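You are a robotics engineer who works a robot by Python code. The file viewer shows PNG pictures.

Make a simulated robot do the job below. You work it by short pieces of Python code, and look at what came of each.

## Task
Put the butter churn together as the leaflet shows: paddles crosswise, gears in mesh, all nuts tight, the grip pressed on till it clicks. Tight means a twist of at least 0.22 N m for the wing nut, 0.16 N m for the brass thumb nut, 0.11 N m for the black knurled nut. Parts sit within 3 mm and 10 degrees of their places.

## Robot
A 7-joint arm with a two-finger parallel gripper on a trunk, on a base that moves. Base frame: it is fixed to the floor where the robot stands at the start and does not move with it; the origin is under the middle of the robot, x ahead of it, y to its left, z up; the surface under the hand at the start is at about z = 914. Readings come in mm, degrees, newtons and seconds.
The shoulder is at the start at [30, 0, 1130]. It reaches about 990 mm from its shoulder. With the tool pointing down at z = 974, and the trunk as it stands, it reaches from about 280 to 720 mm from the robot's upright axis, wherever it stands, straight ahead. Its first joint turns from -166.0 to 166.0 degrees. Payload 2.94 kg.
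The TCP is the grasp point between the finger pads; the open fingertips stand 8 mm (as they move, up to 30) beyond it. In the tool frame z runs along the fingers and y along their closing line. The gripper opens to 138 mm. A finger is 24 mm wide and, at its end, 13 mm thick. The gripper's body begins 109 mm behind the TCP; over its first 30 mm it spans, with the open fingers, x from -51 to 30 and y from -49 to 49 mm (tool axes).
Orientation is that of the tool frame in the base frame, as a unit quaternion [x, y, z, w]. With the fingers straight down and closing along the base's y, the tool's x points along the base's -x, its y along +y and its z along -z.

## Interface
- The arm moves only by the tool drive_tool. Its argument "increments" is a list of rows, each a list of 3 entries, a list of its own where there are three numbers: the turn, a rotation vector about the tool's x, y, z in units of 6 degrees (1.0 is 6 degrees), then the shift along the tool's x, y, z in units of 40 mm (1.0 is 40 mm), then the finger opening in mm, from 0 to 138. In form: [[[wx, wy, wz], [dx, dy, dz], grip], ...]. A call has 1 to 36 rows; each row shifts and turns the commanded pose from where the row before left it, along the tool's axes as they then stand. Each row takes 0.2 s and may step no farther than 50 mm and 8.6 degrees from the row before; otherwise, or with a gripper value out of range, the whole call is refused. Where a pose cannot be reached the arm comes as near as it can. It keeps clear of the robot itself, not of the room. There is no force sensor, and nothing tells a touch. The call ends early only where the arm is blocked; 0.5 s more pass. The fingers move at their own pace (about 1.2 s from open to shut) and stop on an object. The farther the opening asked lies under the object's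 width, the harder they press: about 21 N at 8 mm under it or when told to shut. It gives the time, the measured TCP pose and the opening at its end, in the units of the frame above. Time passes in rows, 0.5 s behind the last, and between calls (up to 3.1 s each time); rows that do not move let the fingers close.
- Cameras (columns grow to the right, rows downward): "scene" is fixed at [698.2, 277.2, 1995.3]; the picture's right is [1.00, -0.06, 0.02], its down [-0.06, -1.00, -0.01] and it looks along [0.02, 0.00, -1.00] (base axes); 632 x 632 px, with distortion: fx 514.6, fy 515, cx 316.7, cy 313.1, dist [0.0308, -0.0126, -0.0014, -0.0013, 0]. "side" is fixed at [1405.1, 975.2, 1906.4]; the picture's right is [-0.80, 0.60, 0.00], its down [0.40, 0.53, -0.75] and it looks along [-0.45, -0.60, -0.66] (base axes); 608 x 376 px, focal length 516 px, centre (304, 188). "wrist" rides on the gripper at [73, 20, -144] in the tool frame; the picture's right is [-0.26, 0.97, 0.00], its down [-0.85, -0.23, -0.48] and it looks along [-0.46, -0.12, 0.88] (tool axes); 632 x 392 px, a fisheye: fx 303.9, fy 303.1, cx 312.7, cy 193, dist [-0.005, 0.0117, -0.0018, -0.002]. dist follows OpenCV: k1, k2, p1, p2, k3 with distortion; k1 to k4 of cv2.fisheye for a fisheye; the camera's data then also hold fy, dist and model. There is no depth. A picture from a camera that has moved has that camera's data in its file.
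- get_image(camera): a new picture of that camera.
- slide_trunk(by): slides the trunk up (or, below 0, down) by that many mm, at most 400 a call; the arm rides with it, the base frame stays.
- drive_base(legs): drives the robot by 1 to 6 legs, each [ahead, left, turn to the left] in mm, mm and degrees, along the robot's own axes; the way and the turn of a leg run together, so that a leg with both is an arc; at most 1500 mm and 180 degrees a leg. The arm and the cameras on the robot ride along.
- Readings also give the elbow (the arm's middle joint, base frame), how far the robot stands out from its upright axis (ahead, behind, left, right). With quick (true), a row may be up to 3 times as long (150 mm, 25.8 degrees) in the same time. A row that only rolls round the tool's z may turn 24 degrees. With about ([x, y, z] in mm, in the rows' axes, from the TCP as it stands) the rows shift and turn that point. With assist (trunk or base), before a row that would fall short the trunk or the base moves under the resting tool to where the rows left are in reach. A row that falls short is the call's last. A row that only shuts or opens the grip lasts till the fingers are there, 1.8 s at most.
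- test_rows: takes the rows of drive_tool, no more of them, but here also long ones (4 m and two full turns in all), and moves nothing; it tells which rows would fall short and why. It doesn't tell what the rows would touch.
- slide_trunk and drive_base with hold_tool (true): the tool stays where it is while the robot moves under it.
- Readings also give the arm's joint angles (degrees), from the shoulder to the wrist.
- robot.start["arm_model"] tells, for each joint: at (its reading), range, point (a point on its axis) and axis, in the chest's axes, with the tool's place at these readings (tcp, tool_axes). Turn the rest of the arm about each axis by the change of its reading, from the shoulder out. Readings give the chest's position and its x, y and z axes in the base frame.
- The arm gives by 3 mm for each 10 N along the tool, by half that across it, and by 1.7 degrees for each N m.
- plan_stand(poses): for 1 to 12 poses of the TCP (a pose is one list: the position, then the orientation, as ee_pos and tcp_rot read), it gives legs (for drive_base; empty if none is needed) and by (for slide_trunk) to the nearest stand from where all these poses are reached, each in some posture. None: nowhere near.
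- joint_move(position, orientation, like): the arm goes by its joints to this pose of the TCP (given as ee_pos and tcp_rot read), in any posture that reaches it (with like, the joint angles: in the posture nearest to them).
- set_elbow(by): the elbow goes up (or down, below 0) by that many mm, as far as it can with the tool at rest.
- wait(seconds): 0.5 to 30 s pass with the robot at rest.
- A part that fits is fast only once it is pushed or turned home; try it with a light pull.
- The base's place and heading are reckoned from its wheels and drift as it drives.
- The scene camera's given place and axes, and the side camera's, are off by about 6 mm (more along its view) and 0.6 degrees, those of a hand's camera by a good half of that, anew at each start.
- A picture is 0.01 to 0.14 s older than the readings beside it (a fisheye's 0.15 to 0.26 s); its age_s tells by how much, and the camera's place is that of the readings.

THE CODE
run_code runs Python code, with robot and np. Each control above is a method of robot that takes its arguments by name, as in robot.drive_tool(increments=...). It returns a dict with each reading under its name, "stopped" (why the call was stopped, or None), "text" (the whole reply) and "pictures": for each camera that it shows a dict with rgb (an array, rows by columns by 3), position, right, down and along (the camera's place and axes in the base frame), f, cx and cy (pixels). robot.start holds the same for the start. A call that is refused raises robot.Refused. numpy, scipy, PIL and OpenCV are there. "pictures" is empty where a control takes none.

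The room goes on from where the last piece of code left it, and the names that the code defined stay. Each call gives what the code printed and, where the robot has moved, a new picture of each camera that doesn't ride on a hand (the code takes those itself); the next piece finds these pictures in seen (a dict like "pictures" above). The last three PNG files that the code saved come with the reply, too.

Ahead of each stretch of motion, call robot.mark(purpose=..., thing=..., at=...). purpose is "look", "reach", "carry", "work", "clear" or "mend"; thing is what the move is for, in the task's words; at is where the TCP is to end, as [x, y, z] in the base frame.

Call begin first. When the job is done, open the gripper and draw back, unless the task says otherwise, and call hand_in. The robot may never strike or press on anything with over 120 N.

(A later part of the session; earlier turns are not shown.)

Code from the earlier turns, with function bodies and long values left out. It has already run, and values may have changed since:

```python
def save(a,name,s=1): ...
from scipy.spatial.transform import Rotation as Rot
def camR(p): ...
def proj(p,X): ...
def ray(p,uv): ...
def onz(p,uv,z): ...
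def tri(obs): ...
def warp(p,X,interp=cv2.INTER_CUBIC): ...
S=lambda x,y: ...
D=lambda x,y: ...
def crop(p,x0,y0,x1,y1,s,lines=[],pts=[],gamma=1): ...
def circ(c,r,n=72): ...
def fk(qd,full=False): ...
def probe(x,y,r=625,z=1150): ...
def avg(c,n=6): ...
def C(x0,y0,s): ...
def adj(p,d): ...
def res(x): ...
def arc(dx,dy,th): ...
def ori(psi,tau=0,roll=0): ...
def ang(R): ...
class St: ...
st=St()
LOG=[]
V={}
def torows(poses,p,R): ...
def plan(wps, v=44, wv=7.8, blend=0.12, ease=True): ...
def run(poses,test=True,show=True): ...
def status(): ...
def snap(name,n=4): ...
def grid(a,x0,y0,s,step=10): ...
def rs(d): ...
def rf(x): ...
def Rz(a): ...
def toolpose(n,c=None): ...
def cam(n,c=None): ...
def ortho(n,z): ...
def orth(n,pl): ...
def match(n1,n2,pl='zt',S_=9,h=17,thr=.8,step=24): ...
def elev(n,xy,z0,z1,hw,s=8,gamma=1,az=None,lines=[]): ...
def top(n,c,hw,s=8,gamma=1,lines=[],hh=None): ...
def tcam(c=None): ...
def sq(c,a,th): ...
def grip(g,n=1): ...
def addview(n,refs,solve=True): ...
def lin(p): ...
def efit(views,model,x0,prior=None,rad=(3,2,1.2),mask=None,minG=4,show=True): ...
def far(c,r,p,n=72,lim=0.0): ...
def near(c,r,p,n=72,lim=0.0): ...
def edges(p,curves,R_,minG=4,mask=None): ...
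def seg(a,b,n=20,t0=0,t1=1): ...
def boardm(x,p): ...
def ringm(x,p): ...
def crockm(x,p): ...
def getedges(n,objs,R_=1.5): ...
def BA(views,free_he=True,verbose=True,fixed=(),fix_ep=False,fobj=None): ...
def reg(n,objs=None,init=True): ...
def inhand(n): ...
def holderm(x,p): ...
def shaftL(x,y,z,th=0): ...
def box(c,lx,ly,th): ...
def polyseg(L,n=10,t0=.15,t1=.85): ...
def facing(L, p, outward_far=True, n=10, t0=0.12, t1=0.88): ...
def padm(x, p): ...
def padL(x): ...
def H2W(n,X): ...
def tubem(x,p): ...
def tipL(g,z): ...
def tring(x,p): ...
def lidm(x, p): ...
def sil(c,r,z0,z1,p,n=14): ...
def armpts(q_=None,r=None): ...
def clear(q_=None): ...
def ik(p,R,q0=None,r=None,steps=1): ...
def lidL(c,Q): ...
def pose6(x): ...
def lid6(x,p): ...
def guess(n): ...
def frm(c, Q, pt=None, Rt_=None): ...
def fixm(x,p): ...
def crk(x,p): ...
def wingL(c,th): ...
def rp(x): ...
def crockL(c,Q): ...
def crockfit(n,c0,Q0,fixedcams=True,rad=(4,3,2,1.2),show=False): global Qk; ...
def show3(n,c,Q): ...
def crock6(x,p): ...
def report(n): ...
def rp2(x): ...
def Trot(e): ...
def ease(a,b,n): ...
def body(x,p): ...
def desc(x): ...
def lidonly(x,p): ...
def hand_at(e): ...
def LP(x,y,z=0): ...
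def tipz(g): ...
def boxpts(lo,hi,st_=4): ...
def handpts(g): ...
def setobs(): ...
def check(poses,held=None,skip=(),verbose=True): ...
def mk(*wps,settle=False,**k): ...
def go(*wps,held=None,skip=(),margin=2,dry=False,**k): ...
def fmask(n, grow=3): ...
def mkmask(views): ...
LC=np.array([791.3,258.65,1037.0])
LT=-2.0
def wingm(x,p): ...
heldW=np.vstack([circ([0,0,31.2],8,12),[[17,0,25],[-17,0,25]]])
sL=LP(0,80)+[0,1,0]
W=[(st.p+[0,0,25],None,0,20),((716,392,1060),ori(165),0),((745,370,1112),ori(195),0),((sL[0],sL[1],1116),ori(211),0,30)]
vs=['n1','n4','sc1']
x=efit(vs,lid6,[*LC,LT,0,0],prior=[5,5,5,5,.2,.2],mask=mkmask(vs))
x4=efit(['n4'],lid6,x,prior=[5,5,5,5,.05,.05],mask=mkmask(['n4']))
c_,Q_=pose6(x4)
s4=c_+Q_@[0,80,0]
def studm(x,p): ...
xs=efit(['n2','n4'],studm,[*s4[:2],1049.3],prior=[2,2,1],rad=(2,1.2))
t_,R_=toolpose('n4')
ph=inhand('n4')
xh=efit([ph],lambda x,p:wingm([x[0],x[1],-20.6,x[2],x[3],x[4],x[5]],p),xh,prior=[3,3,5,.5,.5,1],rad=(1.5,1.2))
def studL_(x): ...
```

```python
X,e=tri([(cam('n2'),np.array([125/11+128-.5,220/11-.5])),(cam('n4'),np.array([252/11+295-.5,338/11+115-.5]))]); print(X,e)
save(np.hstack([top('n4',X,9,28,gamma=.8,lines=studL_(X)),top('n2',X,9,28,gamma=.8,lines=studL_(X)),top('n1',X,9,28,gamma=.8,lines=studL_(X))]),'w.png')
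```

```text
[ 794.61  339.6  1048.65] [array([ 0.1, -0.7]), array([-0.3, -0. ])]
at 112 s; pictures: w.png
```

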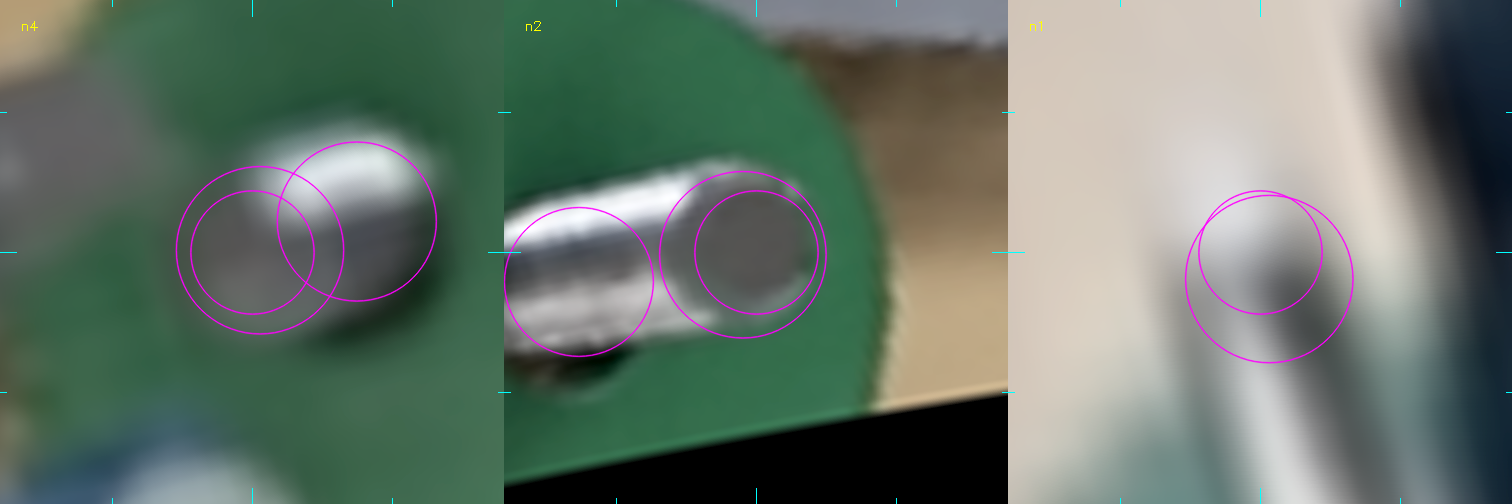

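```python
LC=np.array([791.4,258.65,1036.7]); LT=-2.05; setobs()
SL=np.array([794.55,339.65,1048.7])
go(((SL[0]+1.6,SL[1]+.4,1083.3),ori(214),0,14),settle=True,held=heldW,margin=1)
snap('n5'); reg('n5',['board'])
def relpose(n,show=False):
    # true tool pose from the lid's fit in that picture
    x=efit([n],lid6,[*LC,LT,0,0],prior=[5,5,5,5,.05,.05],mask=mkmask([n]),show=show); t_,R_=toolpose(n)
    print('lid as seen',x[:4],'tool',t_,ang(R_)); return x,t_,R_
x,t_,R_=relpose('n5'); print('nut base - stud',H2W('n5',[.1,-.06,-31.2])-SL)
save(crop(cam('n5'),270,110,380,230,8,studL_(SL),gamma=.8),'w.png')
```

```text
clearance: studL 3.6@5, lugL 15.4@5, crock 16.4@5, postL 35.1@2, short 37.4@5, pstudL 37.4@1 of 6
t 113.0 cmd [ 796.15  340.05 1083.3 ] [-146.   -0.    0.] | meas-cmd [-0.05  0.15 -1.4 ] [-0.11 -0.03 -0.03] gap 15.6 q [33.1, 63.5, -2.0, 32.9, 1.6, 83.7, -161.3] up 3.0
n5 cam in cmd tool [  71.63   19.07 -143.2 ]
n5 {'sc': 137, 'a1': 61, 'a2': 22, 'a3': 10} n5 true-cmd [-0.56 -0.47 -0.8 ] [-0.08 -0.05 -0.13]
lid as seen [ 791.49  258.69 1036.37   -2.58] tool [ 795.59  339.58 1082.5 ] [-146.13   -0.      0.09]
nut base - stud [ 0.95 -0.12  2.6 ]
at 113 s; pictures: scene, side, w.png
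```

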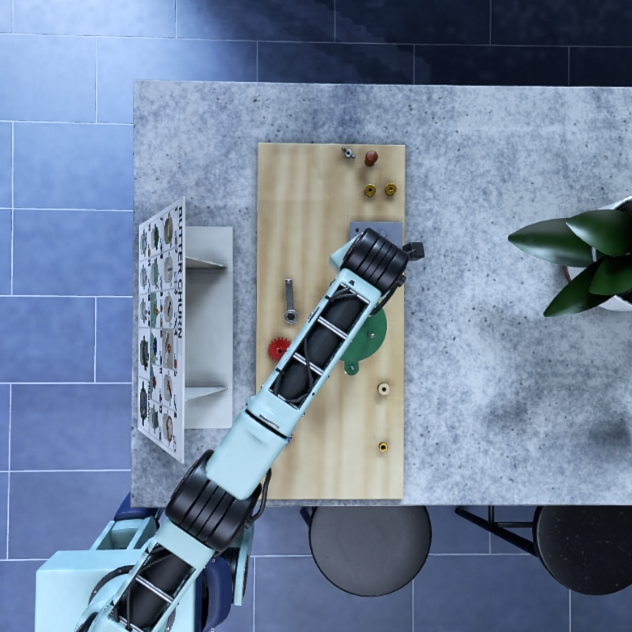

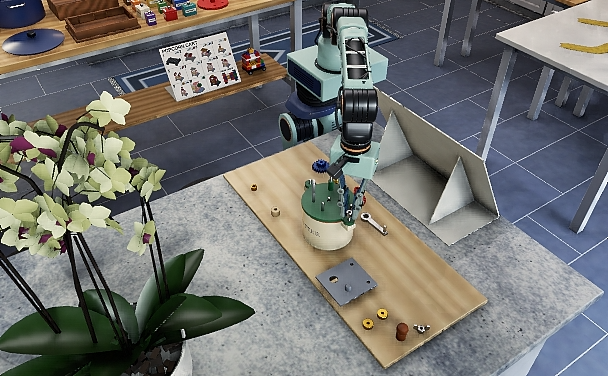

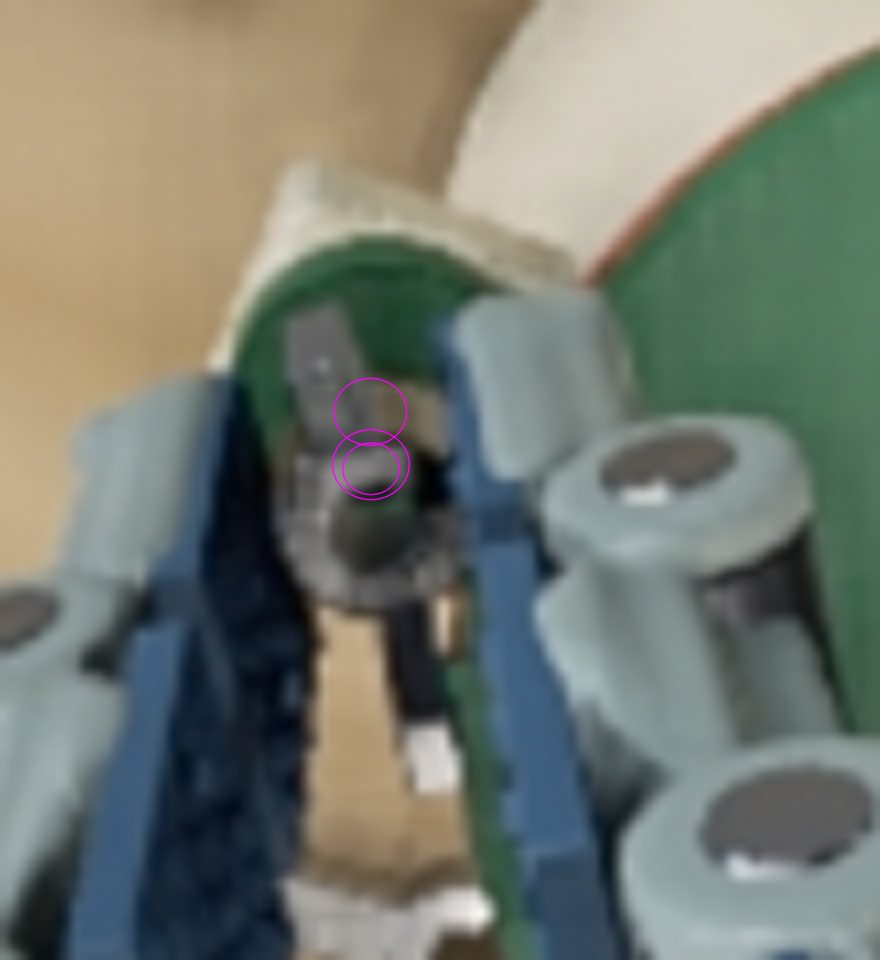

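```python
cL=np.array([795.15,340.15])
run([(np.r_[cL,1081.8],ori(214),0),(np.r_[cL,1080.0],ori(214),0),(np.r_[cL,1078.3],ori(214),0),(np.r_[cL,1078.3],ori(214),0)])
snap('n6'); reg('n6',['board'])
x,t_,R_=relpose('n6'); print('nut base - stud',H2W('n6',[.1,-.06,-31.2])-SL)
save(np.hstack([top(inhand(n),[0,0,-20.6],22,14,gamma=.7,lines=wingL([0,0,-20.6],1.5)) for n in('n5','n6')]),'w2.png')
```

```text
t 113.9 cmd [ 795.15  340.15 1078.3 ] [-146.   -0.    0.] | meas-cmd [-0.65  1.05 -0.1 ] [-0.11 -0.03 -0.03] gap 15.6 q [33.1, 63.4, -1.9, 33.7, 1.6, 82.9, -161.3] up 3.0
n6 cam in cmd tool [  71.33   18.26 -144.7 ]
n6 {'sc': 136, 'a1': 60, 'a2': 21, 'a3': 10} n6 true-cmd [-0.58 -0.29  0.36] [-0.1  -0.05 -0.03]
lid as seen [ 791.44  258.64 1036.59   -2.33] tool [ 794.57  339.86 1078.66] [-146.03    0.01    0.11]
nut base - stud [-0.07  0.16 -1.24]
at 114 s; pictures: scene, side, w2.png
```

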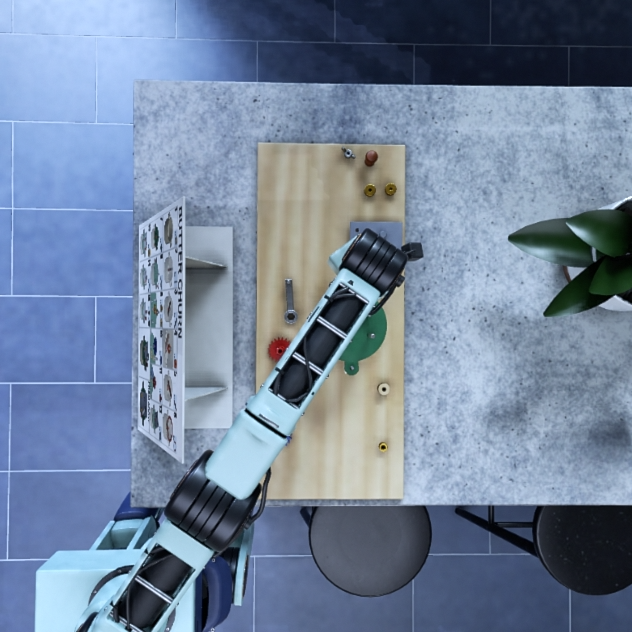

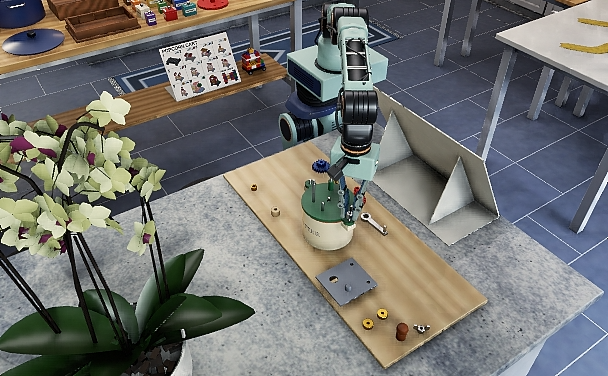

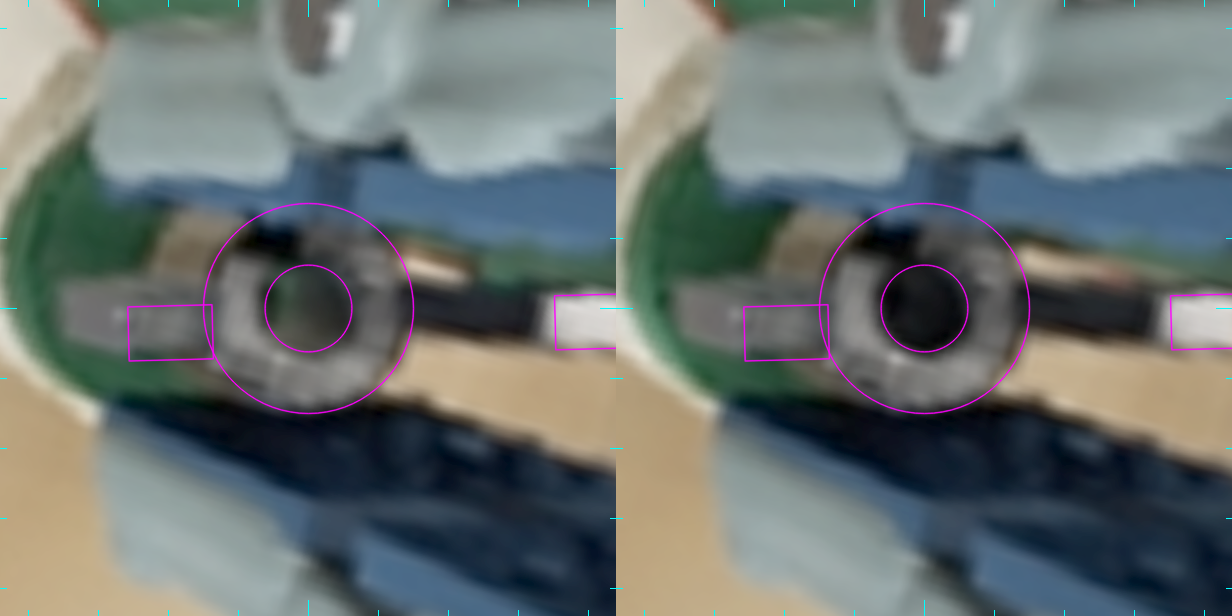

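```python
def rollposes(dpsi,dz=0,g=None,big=23.5,p=None,R=None,dxy=(0,0),every=3):
    # turn about the tool's own axis (dpsi>0: counter-clockwise from above); pure-roll rows, with the sinking in short rows between
    p=(st.p if p is None else p).copy(); R=(st.R if R is None else R).copy(); g=st.g if g is None else g; A=abs(dpsi); s=np.sign(dpsi)
    sh=-R[:,2]*dz+np.r_[dxy,0]
    if np.linalg.norm(sh)<1e-6: kinds=[1]*int(np.ceil(A/big))
    else:
        kinds=[]
        while sum(big if k else 8.3 for k in kinds)<A: kinds.append(0 if len(kinds)%(every+1)==0 else 1)
    w=np.array([big if k else 8.3 for k in kinds]); w=w/w.sum()*A; n0=max(kinds.count(0),1); out=[]
    for k,a in zip(kinds,w):
        R=R@Rot.from_rotvec([0,0,-s*np.radians(a)]).as_matrix()
        if not k: p=p+sh/n0
        out.append((p.copy(),R.copy(),g))
    return out
_torows0=torows
def torows(poses,p,R):
    rows=_torows0(poses,p,R)
    for r in rows:
        r[0]=[0. if abs(v)<1e-7 else v for v in r[0]]; r[1]=[0. if abs(v)<1e-7 else v for v in r[1]]
    return rows
def hold(n=1): return [(st.p.copy(),st.R.copy(),st.g)]*n
def fixedlid():
    V['sc1']=avg('scene',3); V['sd1']=avg('side',3)
robot.mark(purpose='work',thing='wing nut',at=[*cL,1068])
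ps=rollposes(-140,-.7); run(ps+[ps[-1]])
snap('n7'); reg('n7',['board']); x,t_,R_=relpose('n7'); print('nut base - stud',H2W('n7',[.1,-.06,-31.2])-SL)
save(np.hstack([top(inhand(n),[0,0,-20.6],22,14,gamma=.7,lines=wingL([0,0,-20.6],1.5)) for n in('n6','n7')]),'w2.png')
```

```text
t 116.2 cmd [ 795.15  340.15 1077.6 ] [74. -0.  0.] | meas-cmd [-0.55  0.15 -0.  ] [-0.07  0.09  0.15] gap 15.6 q [27.5, 64.9, -22.2, 33.3, 20.2, 84.1, -26.8] up 3.0
n7 cam in cmd tool [  71.84   19.61 -144.7 ]
n7 {'sc': 235, 'a1': 93, 'a2': 69, 'a3': 93} n7 true-cmd [-0.75  0.71 -0.92] [-0.1   0.15  0.15]
lid as seen [ 790.21  259.84 1038.25   -2.19] tool [ 794.4   340.86 1076.68] [74.15 -0.14  0.11]
nut base - stud [-0.14  1.23 -3.22]
at 116 s; pictures: scene, side, w2.png
```

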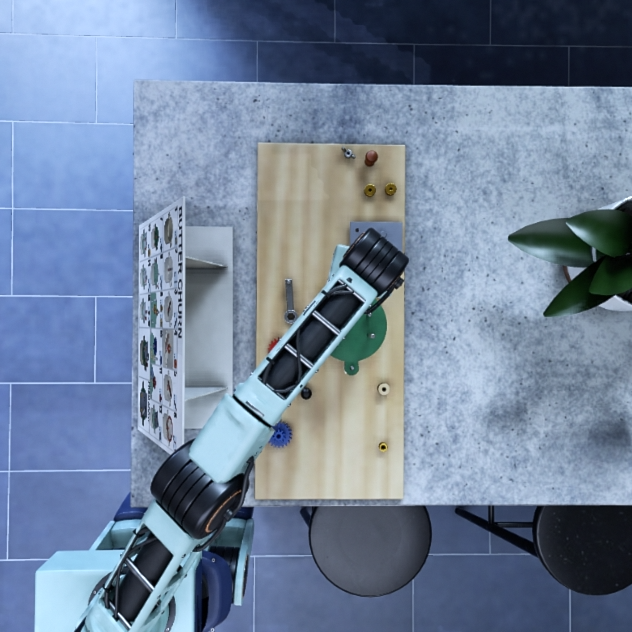

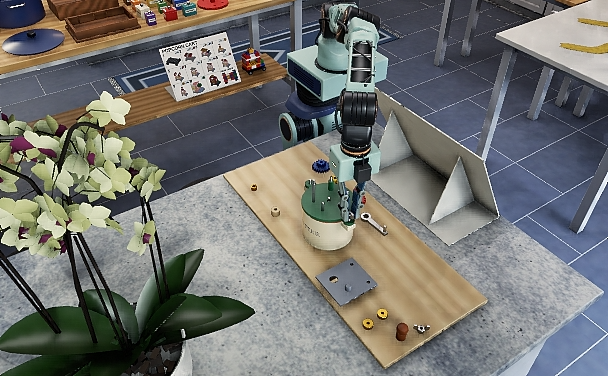

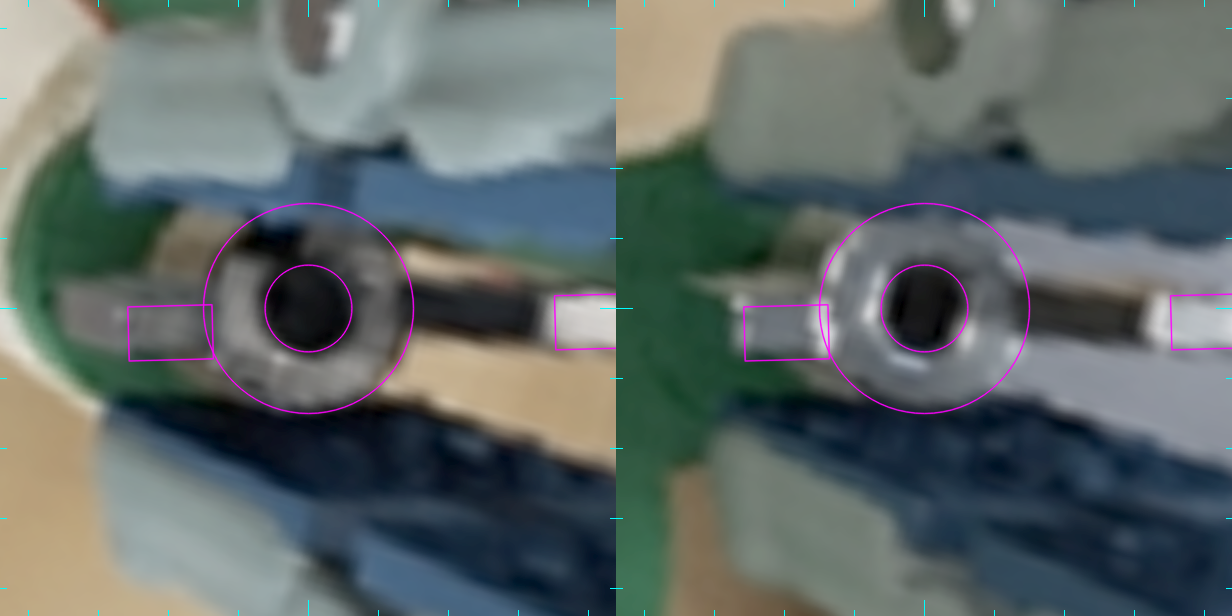

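```python
V['sc0']=V['sc1']; V['sd0']=V['sd1']
fixedlid()
save(np.vstack([np.hstack([crop(cam(n),300,265,400,385,5) for n in('sc0','sc1')]),np.hstack([crop(cam(n),290,170,390,260,5) for n in('sd0','sd1')])]),'w.png')
save(crop(cam('n7'),100,0,532,260,3,lidL(LC,Rz(LT))),'w2.png')
for l in LOG[-5:]: print(l[0],np.array(l[3]['ee_pos'])-l[0],l[3]['joint angles'])
print(st.last['text'])
```

```text
scene noise 1.119163740594909
side noise 1.082377820527727
[707.85 400.25 957.4 ] [-0.65  0.25 -1.2 ] [20.4, 71.7, -14.1, 38.5, 14.2, 71.1, -74.6]
[ 794.09  339.6  1116.  ] [-1.59  0.6  -1.7 ] [33.0, 62.7, -2.5, 29.0, 2.1, 88.1, -158.2]
[ 796.15  340.05 1083.3 ] [-0.05  0.15 -1.4 ] [33.1, 63.5, -2.0, 32.9, 1.6, 83.7, -161.3]
[ 795.15  340.15 1078.3 ] [-0.65  1.05 -0.1 ] [33.1, 63.4, -1.9, 33.7, 1.6, 82.9, -161.3]
[ 795.15  340.15 1077.6 ] [-0.55  0.15 -0.  ] [27.5, 64.9, -22.2, 33.3, 20.2, 84.1, -26.8]
clock: 116.2
ee_pos: [794.6, 340.3, 1077.6]
tcp_rot: [-0.603, 0.798, 0.0, -0.001]
finger_gap: 15.6
joint angles: [27.5, 64.9, -22.2, 33.3, 20.2, 84.1, -26.8]
elbow: [563.6, 74.6, 1353.2]
joints allow a turn about the tool's z of: [200.0, -150.0]
trunk travel left (down, up): [-450.0, 3.0]
robot x, y, heading: [383.2, -237.5, 86.9]
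stands out: [657.0, 283.0, 283.0, 435.0]
chest position: [380.9, -240.0, 1229.7]
chest axes: [[0.0544, 0.9985, -0.0001], [-0.9985, 0.0544, 0.0], [0.0, 0.0001, 1.0]]
at 116 s; pictures: w.png, w2.png
```

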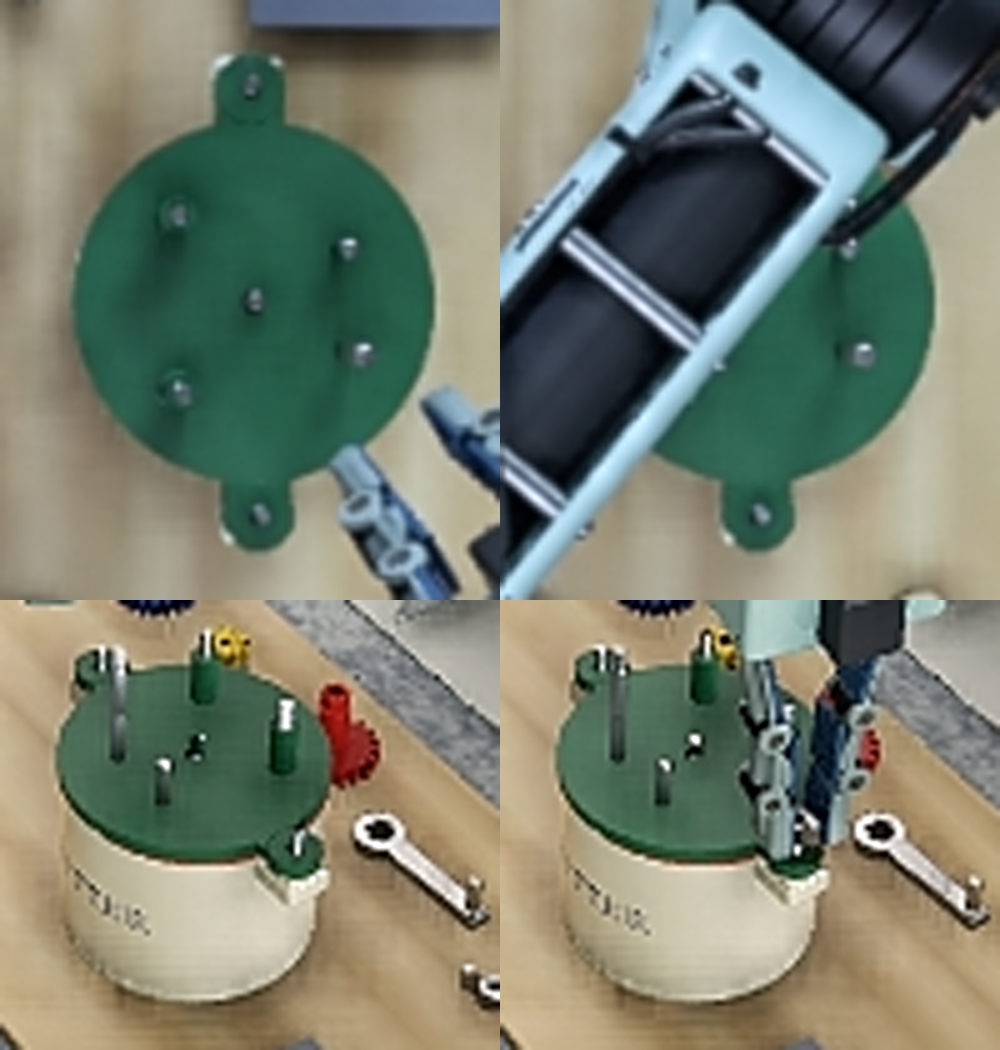

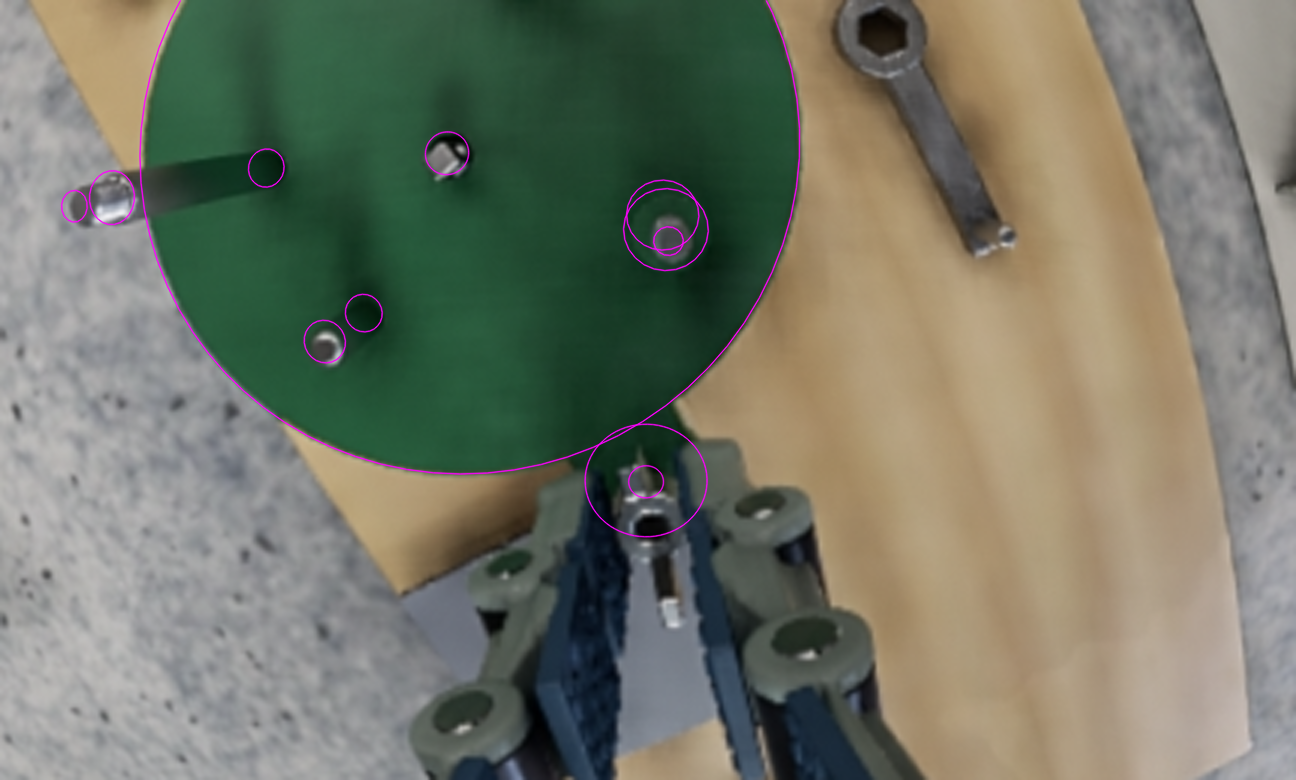

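```python
ps=rollposes(-188,-1.2); run(ps+[ps[-1]])
snap('n8'); reg('n8',['board']); x,t_,R_=relpose('n8'); print('nut base - stud',H2W('n8',[.1,-.06,-31.2])-SL)
for l in LOG[-4:]: print(l[0],np.array(l[3]['ee_pos'])-l[0],armpts(None,l[3])[1]-l[0])
save(crop(cam('n8'),200,0,532,260,3,lidL(LC,Rz(LT))),'w.png')
save(np.hstack([top(inhand(n),[0,0,-20.6],22,14,gamma=.7,lines=wingL([0,0,-20.6],1.5)) for n in('n6','n8')]),'w2.png')
```

```text
t 118.6 cmd [ 795.15  340.15 1076.4 ] [-114.   -0.    0.] | meas-cmd [-0.95  0.75 -0.4 ] [-0.22  0.13  0.01] gap 15.6 q [22.7, 67.7, -41.5, 33.4, 37.9, 86.6, 156.9] up 3.0
n8 cam in cmd tool [  72.25   18.57 -142.3 ]
n8 {'sc': 76, 'a1': 46, 'a2': 32, 'a3': 21} n8 true-cmd [-0.38 -0.36 -0.45] [-0.09  0.24  1.82]
lid as seen [ 791.62  258.85 1036.48   -1.79] tool [ 794.77  339.79 1075.95] [-112.18    0.18   -0.18]
nut base - stud [-0.    0.02 -3.95]
[ 796.15  340.05 1083.3 ] [-0.05  0.15 -1.4 ] [-1.42 -0.57 -1.71]
[ 795.15  340.15 1078.3 ] [-0.65  1.05 -0.1 ] [-0.9  -0.35 -0.21]
[ 795.15  340.15 1077.6 ] [-0.55  0.15 -0.  ] [ 0.07  1.35 -1.02]
[ 795.15  340.15 1076.4 ] [-0.95  0.75 -0.4 ] [-0.32  0.94 -1.36]
at 119 s; pictures: scene, side, w.png, w2.png
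```

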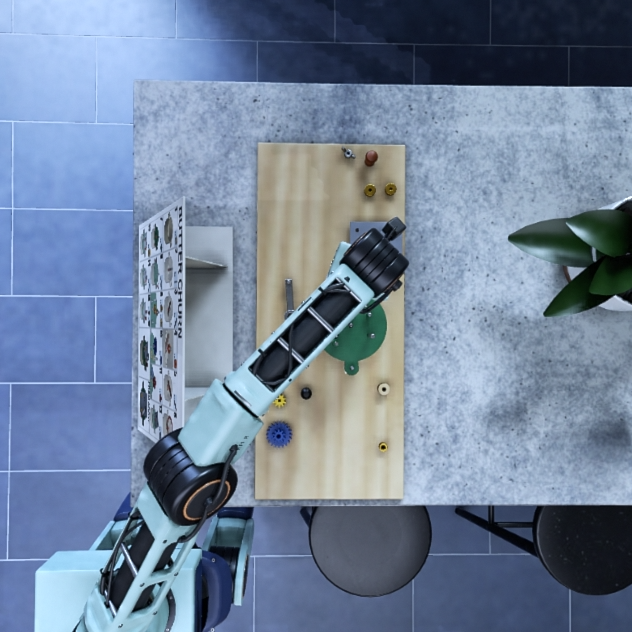

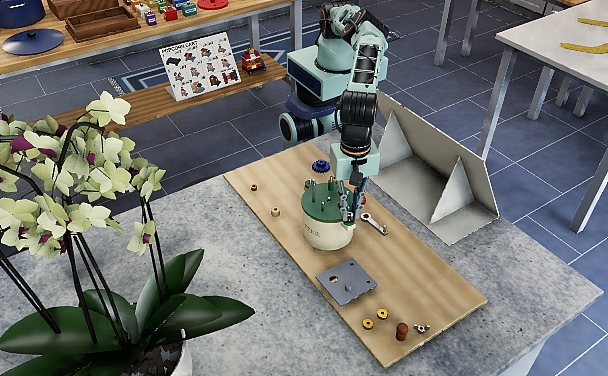

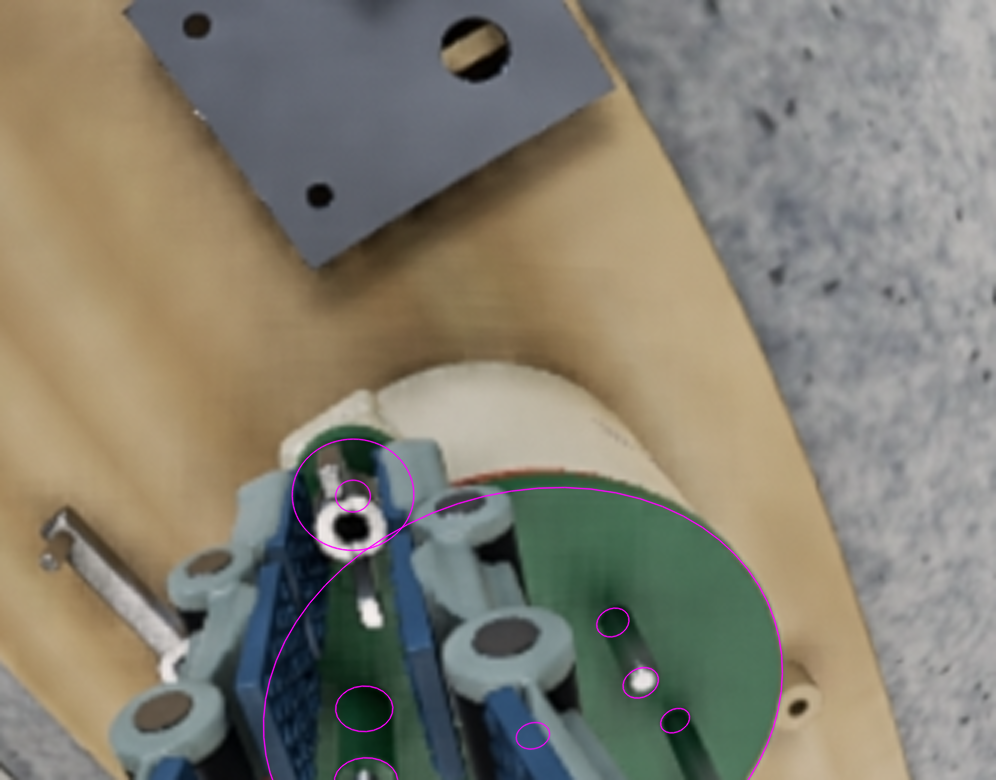

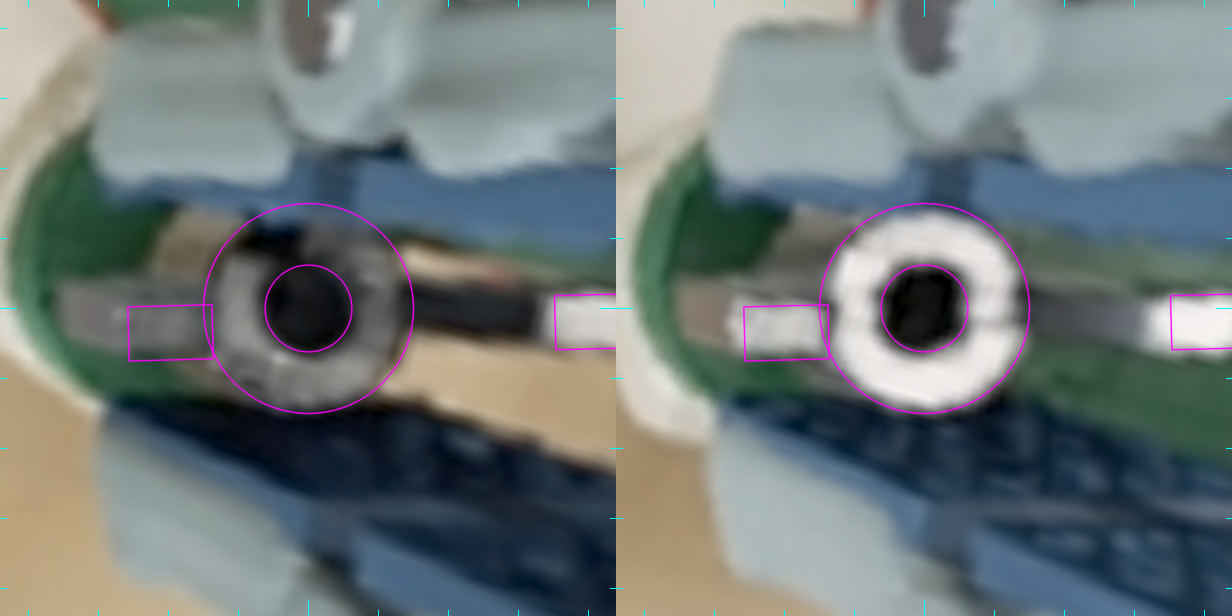

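```python
def stroke(turn=180,dz=-1.5,gopen=40,back=180,up=0,skip=(),margin=.5,gc=0,last=False):
    p0,R0=st.p.copy(),st.R.copy()
    a=[(p0,R0,gopen)]
    b=rollposes(back,up,gopen,p=p0,R=R0,every=9)
    c=[(b[-1][0],b[-1][1],gopen),(b[-1][0],b[-1][1],gc)]
    d=rollposes(-turn,dz,gc,p=b[-1][0],R=b[-1][1])
    sv=st.last; st.last=dict(sv,finger_gap=gopen); g0=st.g; st.g=gopen
    try: cl=check(b,None,skip)
    finally: st.last=sv; st.g=g0
    if cl<margin: raise RuntimeError('too close')
    return run(a+b+c+d+([d[-1]] if last else []))
stroke(up=.8)
stroke(last=True)
snap('n9'); reg('n9',['board']); x,t_,R_=relpose('n9')
save(crop(cam('n9'),200,0,532,260,3,lidL(LC,Rz(LT))),'w.png')
save(np.hstack([top(inhand(n),[0,0,-20.6],22,14,gamma=.7,lines=wingL([0,0,-20.6],1.5)) for n in('n8','n9')]),'w2.png'); print(clear())
```

```text
clearance: postL 8.9@4, crock 10.6@1, pstudL 11.0@4, lugL 11.4@5, studL 15.2@5, short 23.3@8 of 9
t 124.5 cmd [ 795.15  340.15 1075.7 ] [-114.   -0.    0.] | meas-cmd [-1.55 -0.65 -0.2 ] [-0.28  0.23 -0.08] gap 15.6 q [22.4, 67.8, -42.6, 33.6, 38.9, 86.8, 156.5] up 3.0
clearance: postL 8.0@3, crock 9.1@1, lugL 10.0@4, pstudL 10.9@3, studL 15.2@4, short 22.8@6 of 8
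t 130.3 cmd [ 795.15  340.15 1074.2 ] [-114.   -0.    0.] | meas-cmd [-1.35 -0.35 -1.7 ] [-0.19  0.29 -0.34] gap 15.6 q [21.7, 68.2, -45.1, 34.2, 41.2, 86.8, 156.0] up 3.0
n9 cam in cmd tool [  72.24   20.76 -144.4 ]
n9 {'sc': 61, 'a1': 26, 'a2': 33, 'a3': 23} n9 true-cmd [-0.32 -1.06  0.32] [-0.17  0.33  2.07]
lid as seen [ 791.97  259.38 1036.69   -2.11] tool [ 794.83  339.09 1074.52] [-111.93    0.29   -0.24]
[145. 170. 212. 293.]
at 130 s; pictures: scene, side, w.png, w2.png
```

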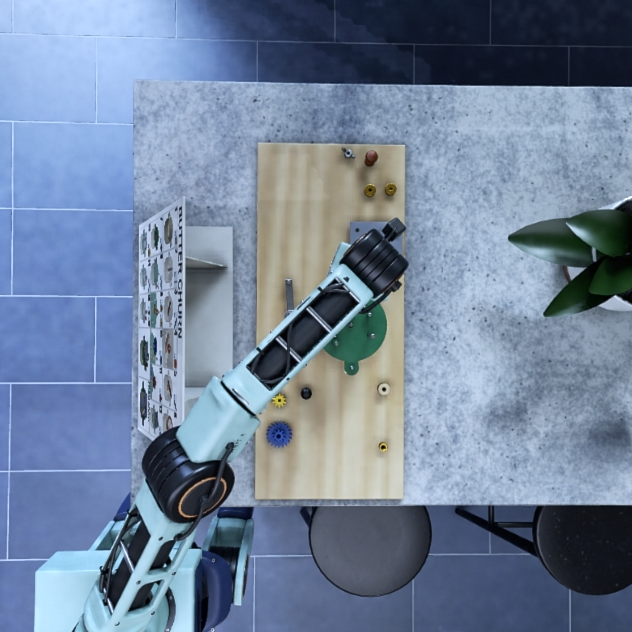

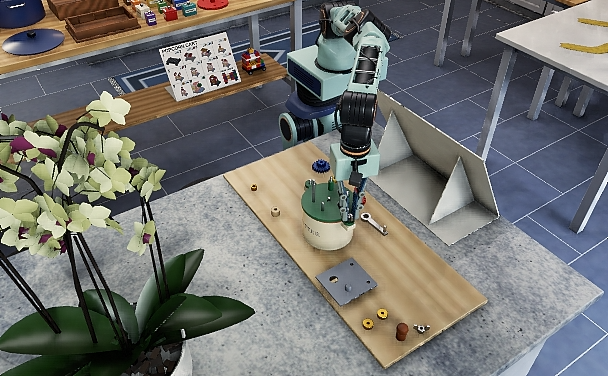

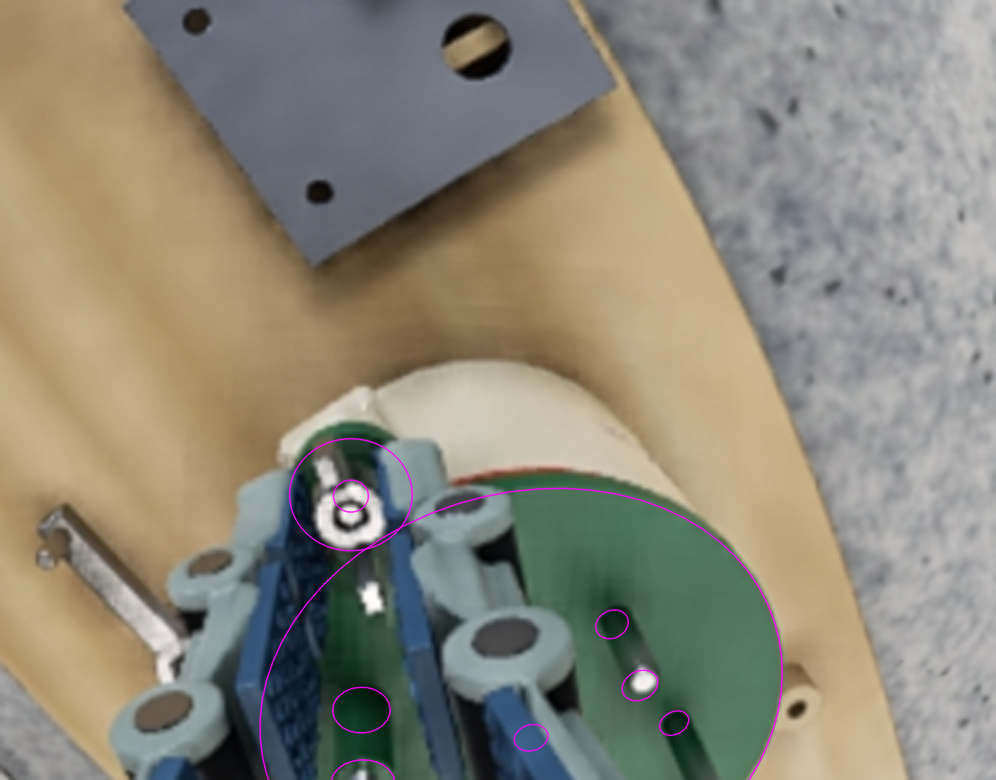

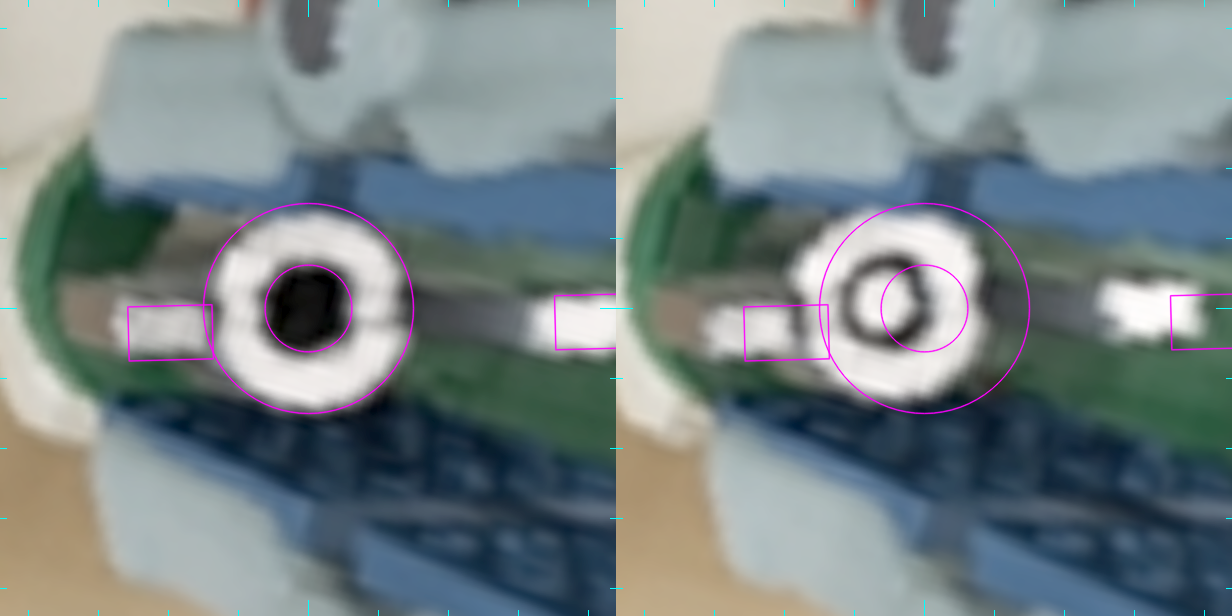

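```python
def nutz(n,z0,th=1.5,xy=(0,0)):
    ph=inhand(n)
    x=efit([ph],lambda x,p:[circ(x[:3],x[3],36),circ(x[:3],x[4],24)],[*xy,z0,7.1,3.3],prior=[.03,.3,5,.3,.3],rad=(2,1.2),show=False); print(n,x); return x
for n,z0 in[('n8',-20.6),('n9',-26.4)]: x=nutz(n,z0)
fixedlid()
ph=inhand('n9')
save(np.hstack([top(ph,x[:3],22,14,gamma=1.2,lines=wingL(x[:3],1.5)),elev('sd1',SL[:2],1020,1064,22,14),elev('sd0',SL[:2],1020,1064,22,14)]),'w.png')
```

```text
n8 [ -0.    -0.07 -20.44   6.75   3.72]
n9 [ -0.    -0.26 -26.41   6.78   3.75]
scene noise 1.1200507680688503
side noise 1.083221101347995
at 130 s; pictures: w.png
```

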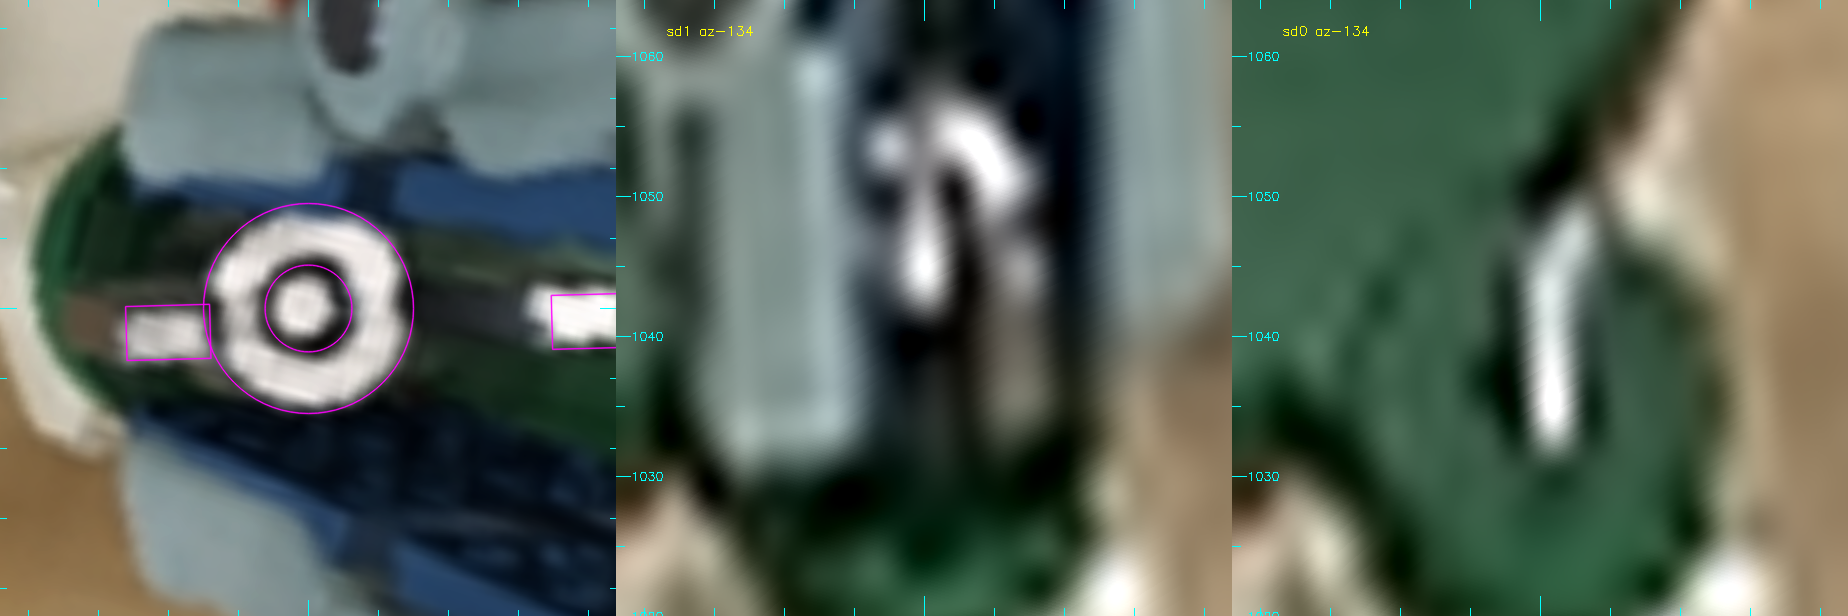

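```python
def regrip(back=180,dz=0,gopen=40,gc=0,skip=(),margin=.5,close=True,dxy=(0,0)):
    p0,R0=st.p.copy(),st.R.copy()
    b=rollposes(back,dz,gopen,p=p0,R=R0,every=9 if abs(dz)<2 else 4,dxy=dxy)
    sv=st.last; st.last=dict(sv,finger_gap=gopen); g0=st.g; st.g=gopen
    try: cl=check(b,None,skip)
    finally: st.last=sv; st.g=g0
    if cl<margin: raise RuntimeError('too close')
    return [(p0,R0,gopen)]+b+([(b[-1][0],b[-1][1],gopen),(b[-1][0],b[-1][1],gc)] if close else [])
def look(name,zt,hw=24,L=None,gamma=.8):
    snap(name); ph=inhand(name)
    return top(ph,[0,0,zt],hw,11,gamma=gamma,lines=L if L is not None else wingL([0,0,zt],0))
def crockpose(show=False,vs=('sc1','sd1')):
    import io,contextlib
    with contextlib.redirect_stdout(io.StringIO()): fixedlid()
    x=efit(list(vs),lid6,[*LC,LT,0,0],prior=[5,5,.1,5,.1,.1],show=show); print('crock by fixed cams',x[:4]); return x
a=regrip(dz=-5.2,dxy=(0,.3)); b=rollposes(-60,-.5,0,p=a[-1][0],R=a[-1][1])
run(a+b+[b[-1]])
im1=look('n10',-21.3); save(im1,'w.png'); crockpose(); nutz('n10',-21.3)
```

```text
clearance: crock 2.4@6, lugL 4.7@6, postL 7.1@5, pstudL 11.1@5, studL 15.1@5, short 22.3@8 of 9
t 135.6 cmd [ 795.15  340.45 1068.5 ] [ 6. -0.  0.] | meas-cmd [-0.15  1.25 -0.3 ] [-0.1  -0.23 -0.5 ] gap 15.6 q [25.0, 65.6, -29.9, 35.2, 27.0, 83.1, 39.5] up 3.0
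n10 cam in cmd tool [  73.66   20.06 -143.4 ]
crock by fixed cams [ 791.72  258.81 1036.6    -2.36]
n10 [ -0.    -0.29 -20.54   7.4    3.11]
at 136 s; pictures: scene, side, w.png
```

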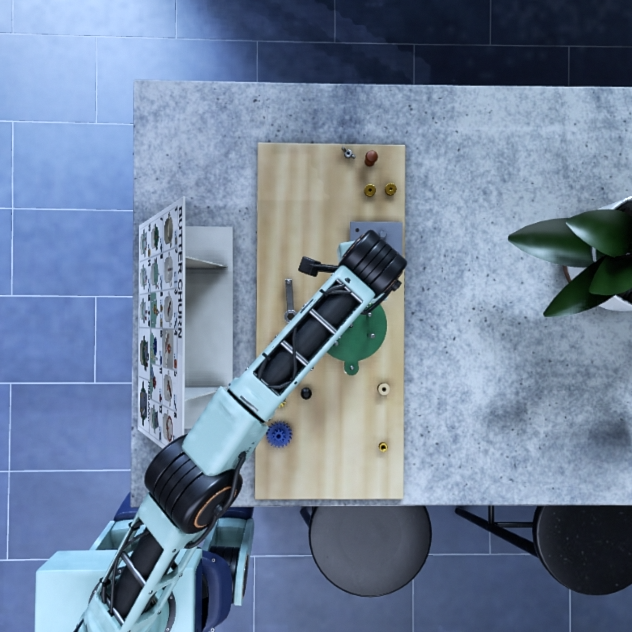

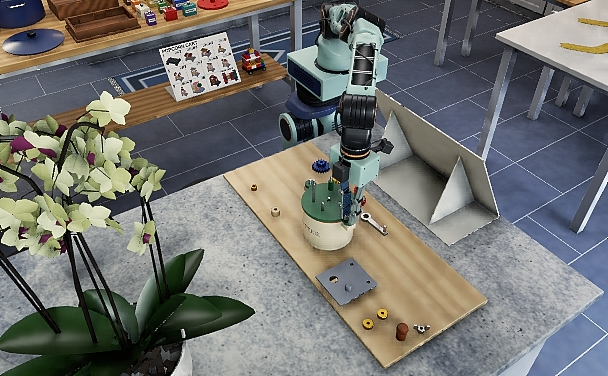

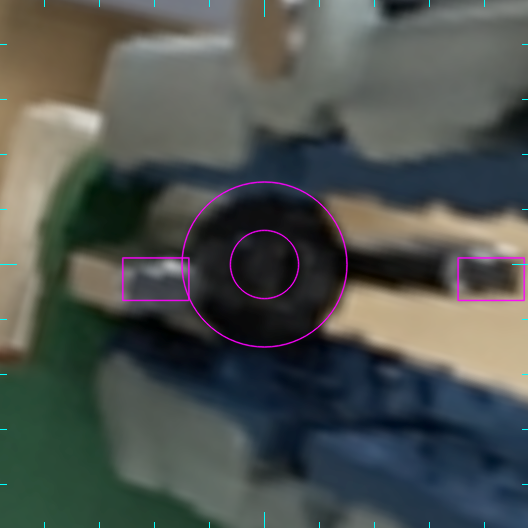

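```python
b=rollposes(-60,-.3,0); run(b+[b[-1]])
im2=look('n11',-21); save(np.hstack([im1,im2]),'w.png'); crockpose(); nutz('n11',-21)
```

```text
t 136.8 cmd [ 795.15  340.45 1068.2 ] [-54.  -0.   0.] | meas-cmd [-0.75  0.25  0.3 ] [-0.31 -0.1  -0.26] gap 15.6 q [23.6, 66.9, -36.0, 34.4, 32.7, 84.6, 97.9] up 3.0
n11 cam in cmd tool [  71.75   19.06 -144.  ]
crock by fixed cams [ 791.72  259.01 1036.64   -2.34]
n11 [ -0.    -0.39 -21.26   7.06   3.74]
at 137 s; pictures: scene, side, w.png
```

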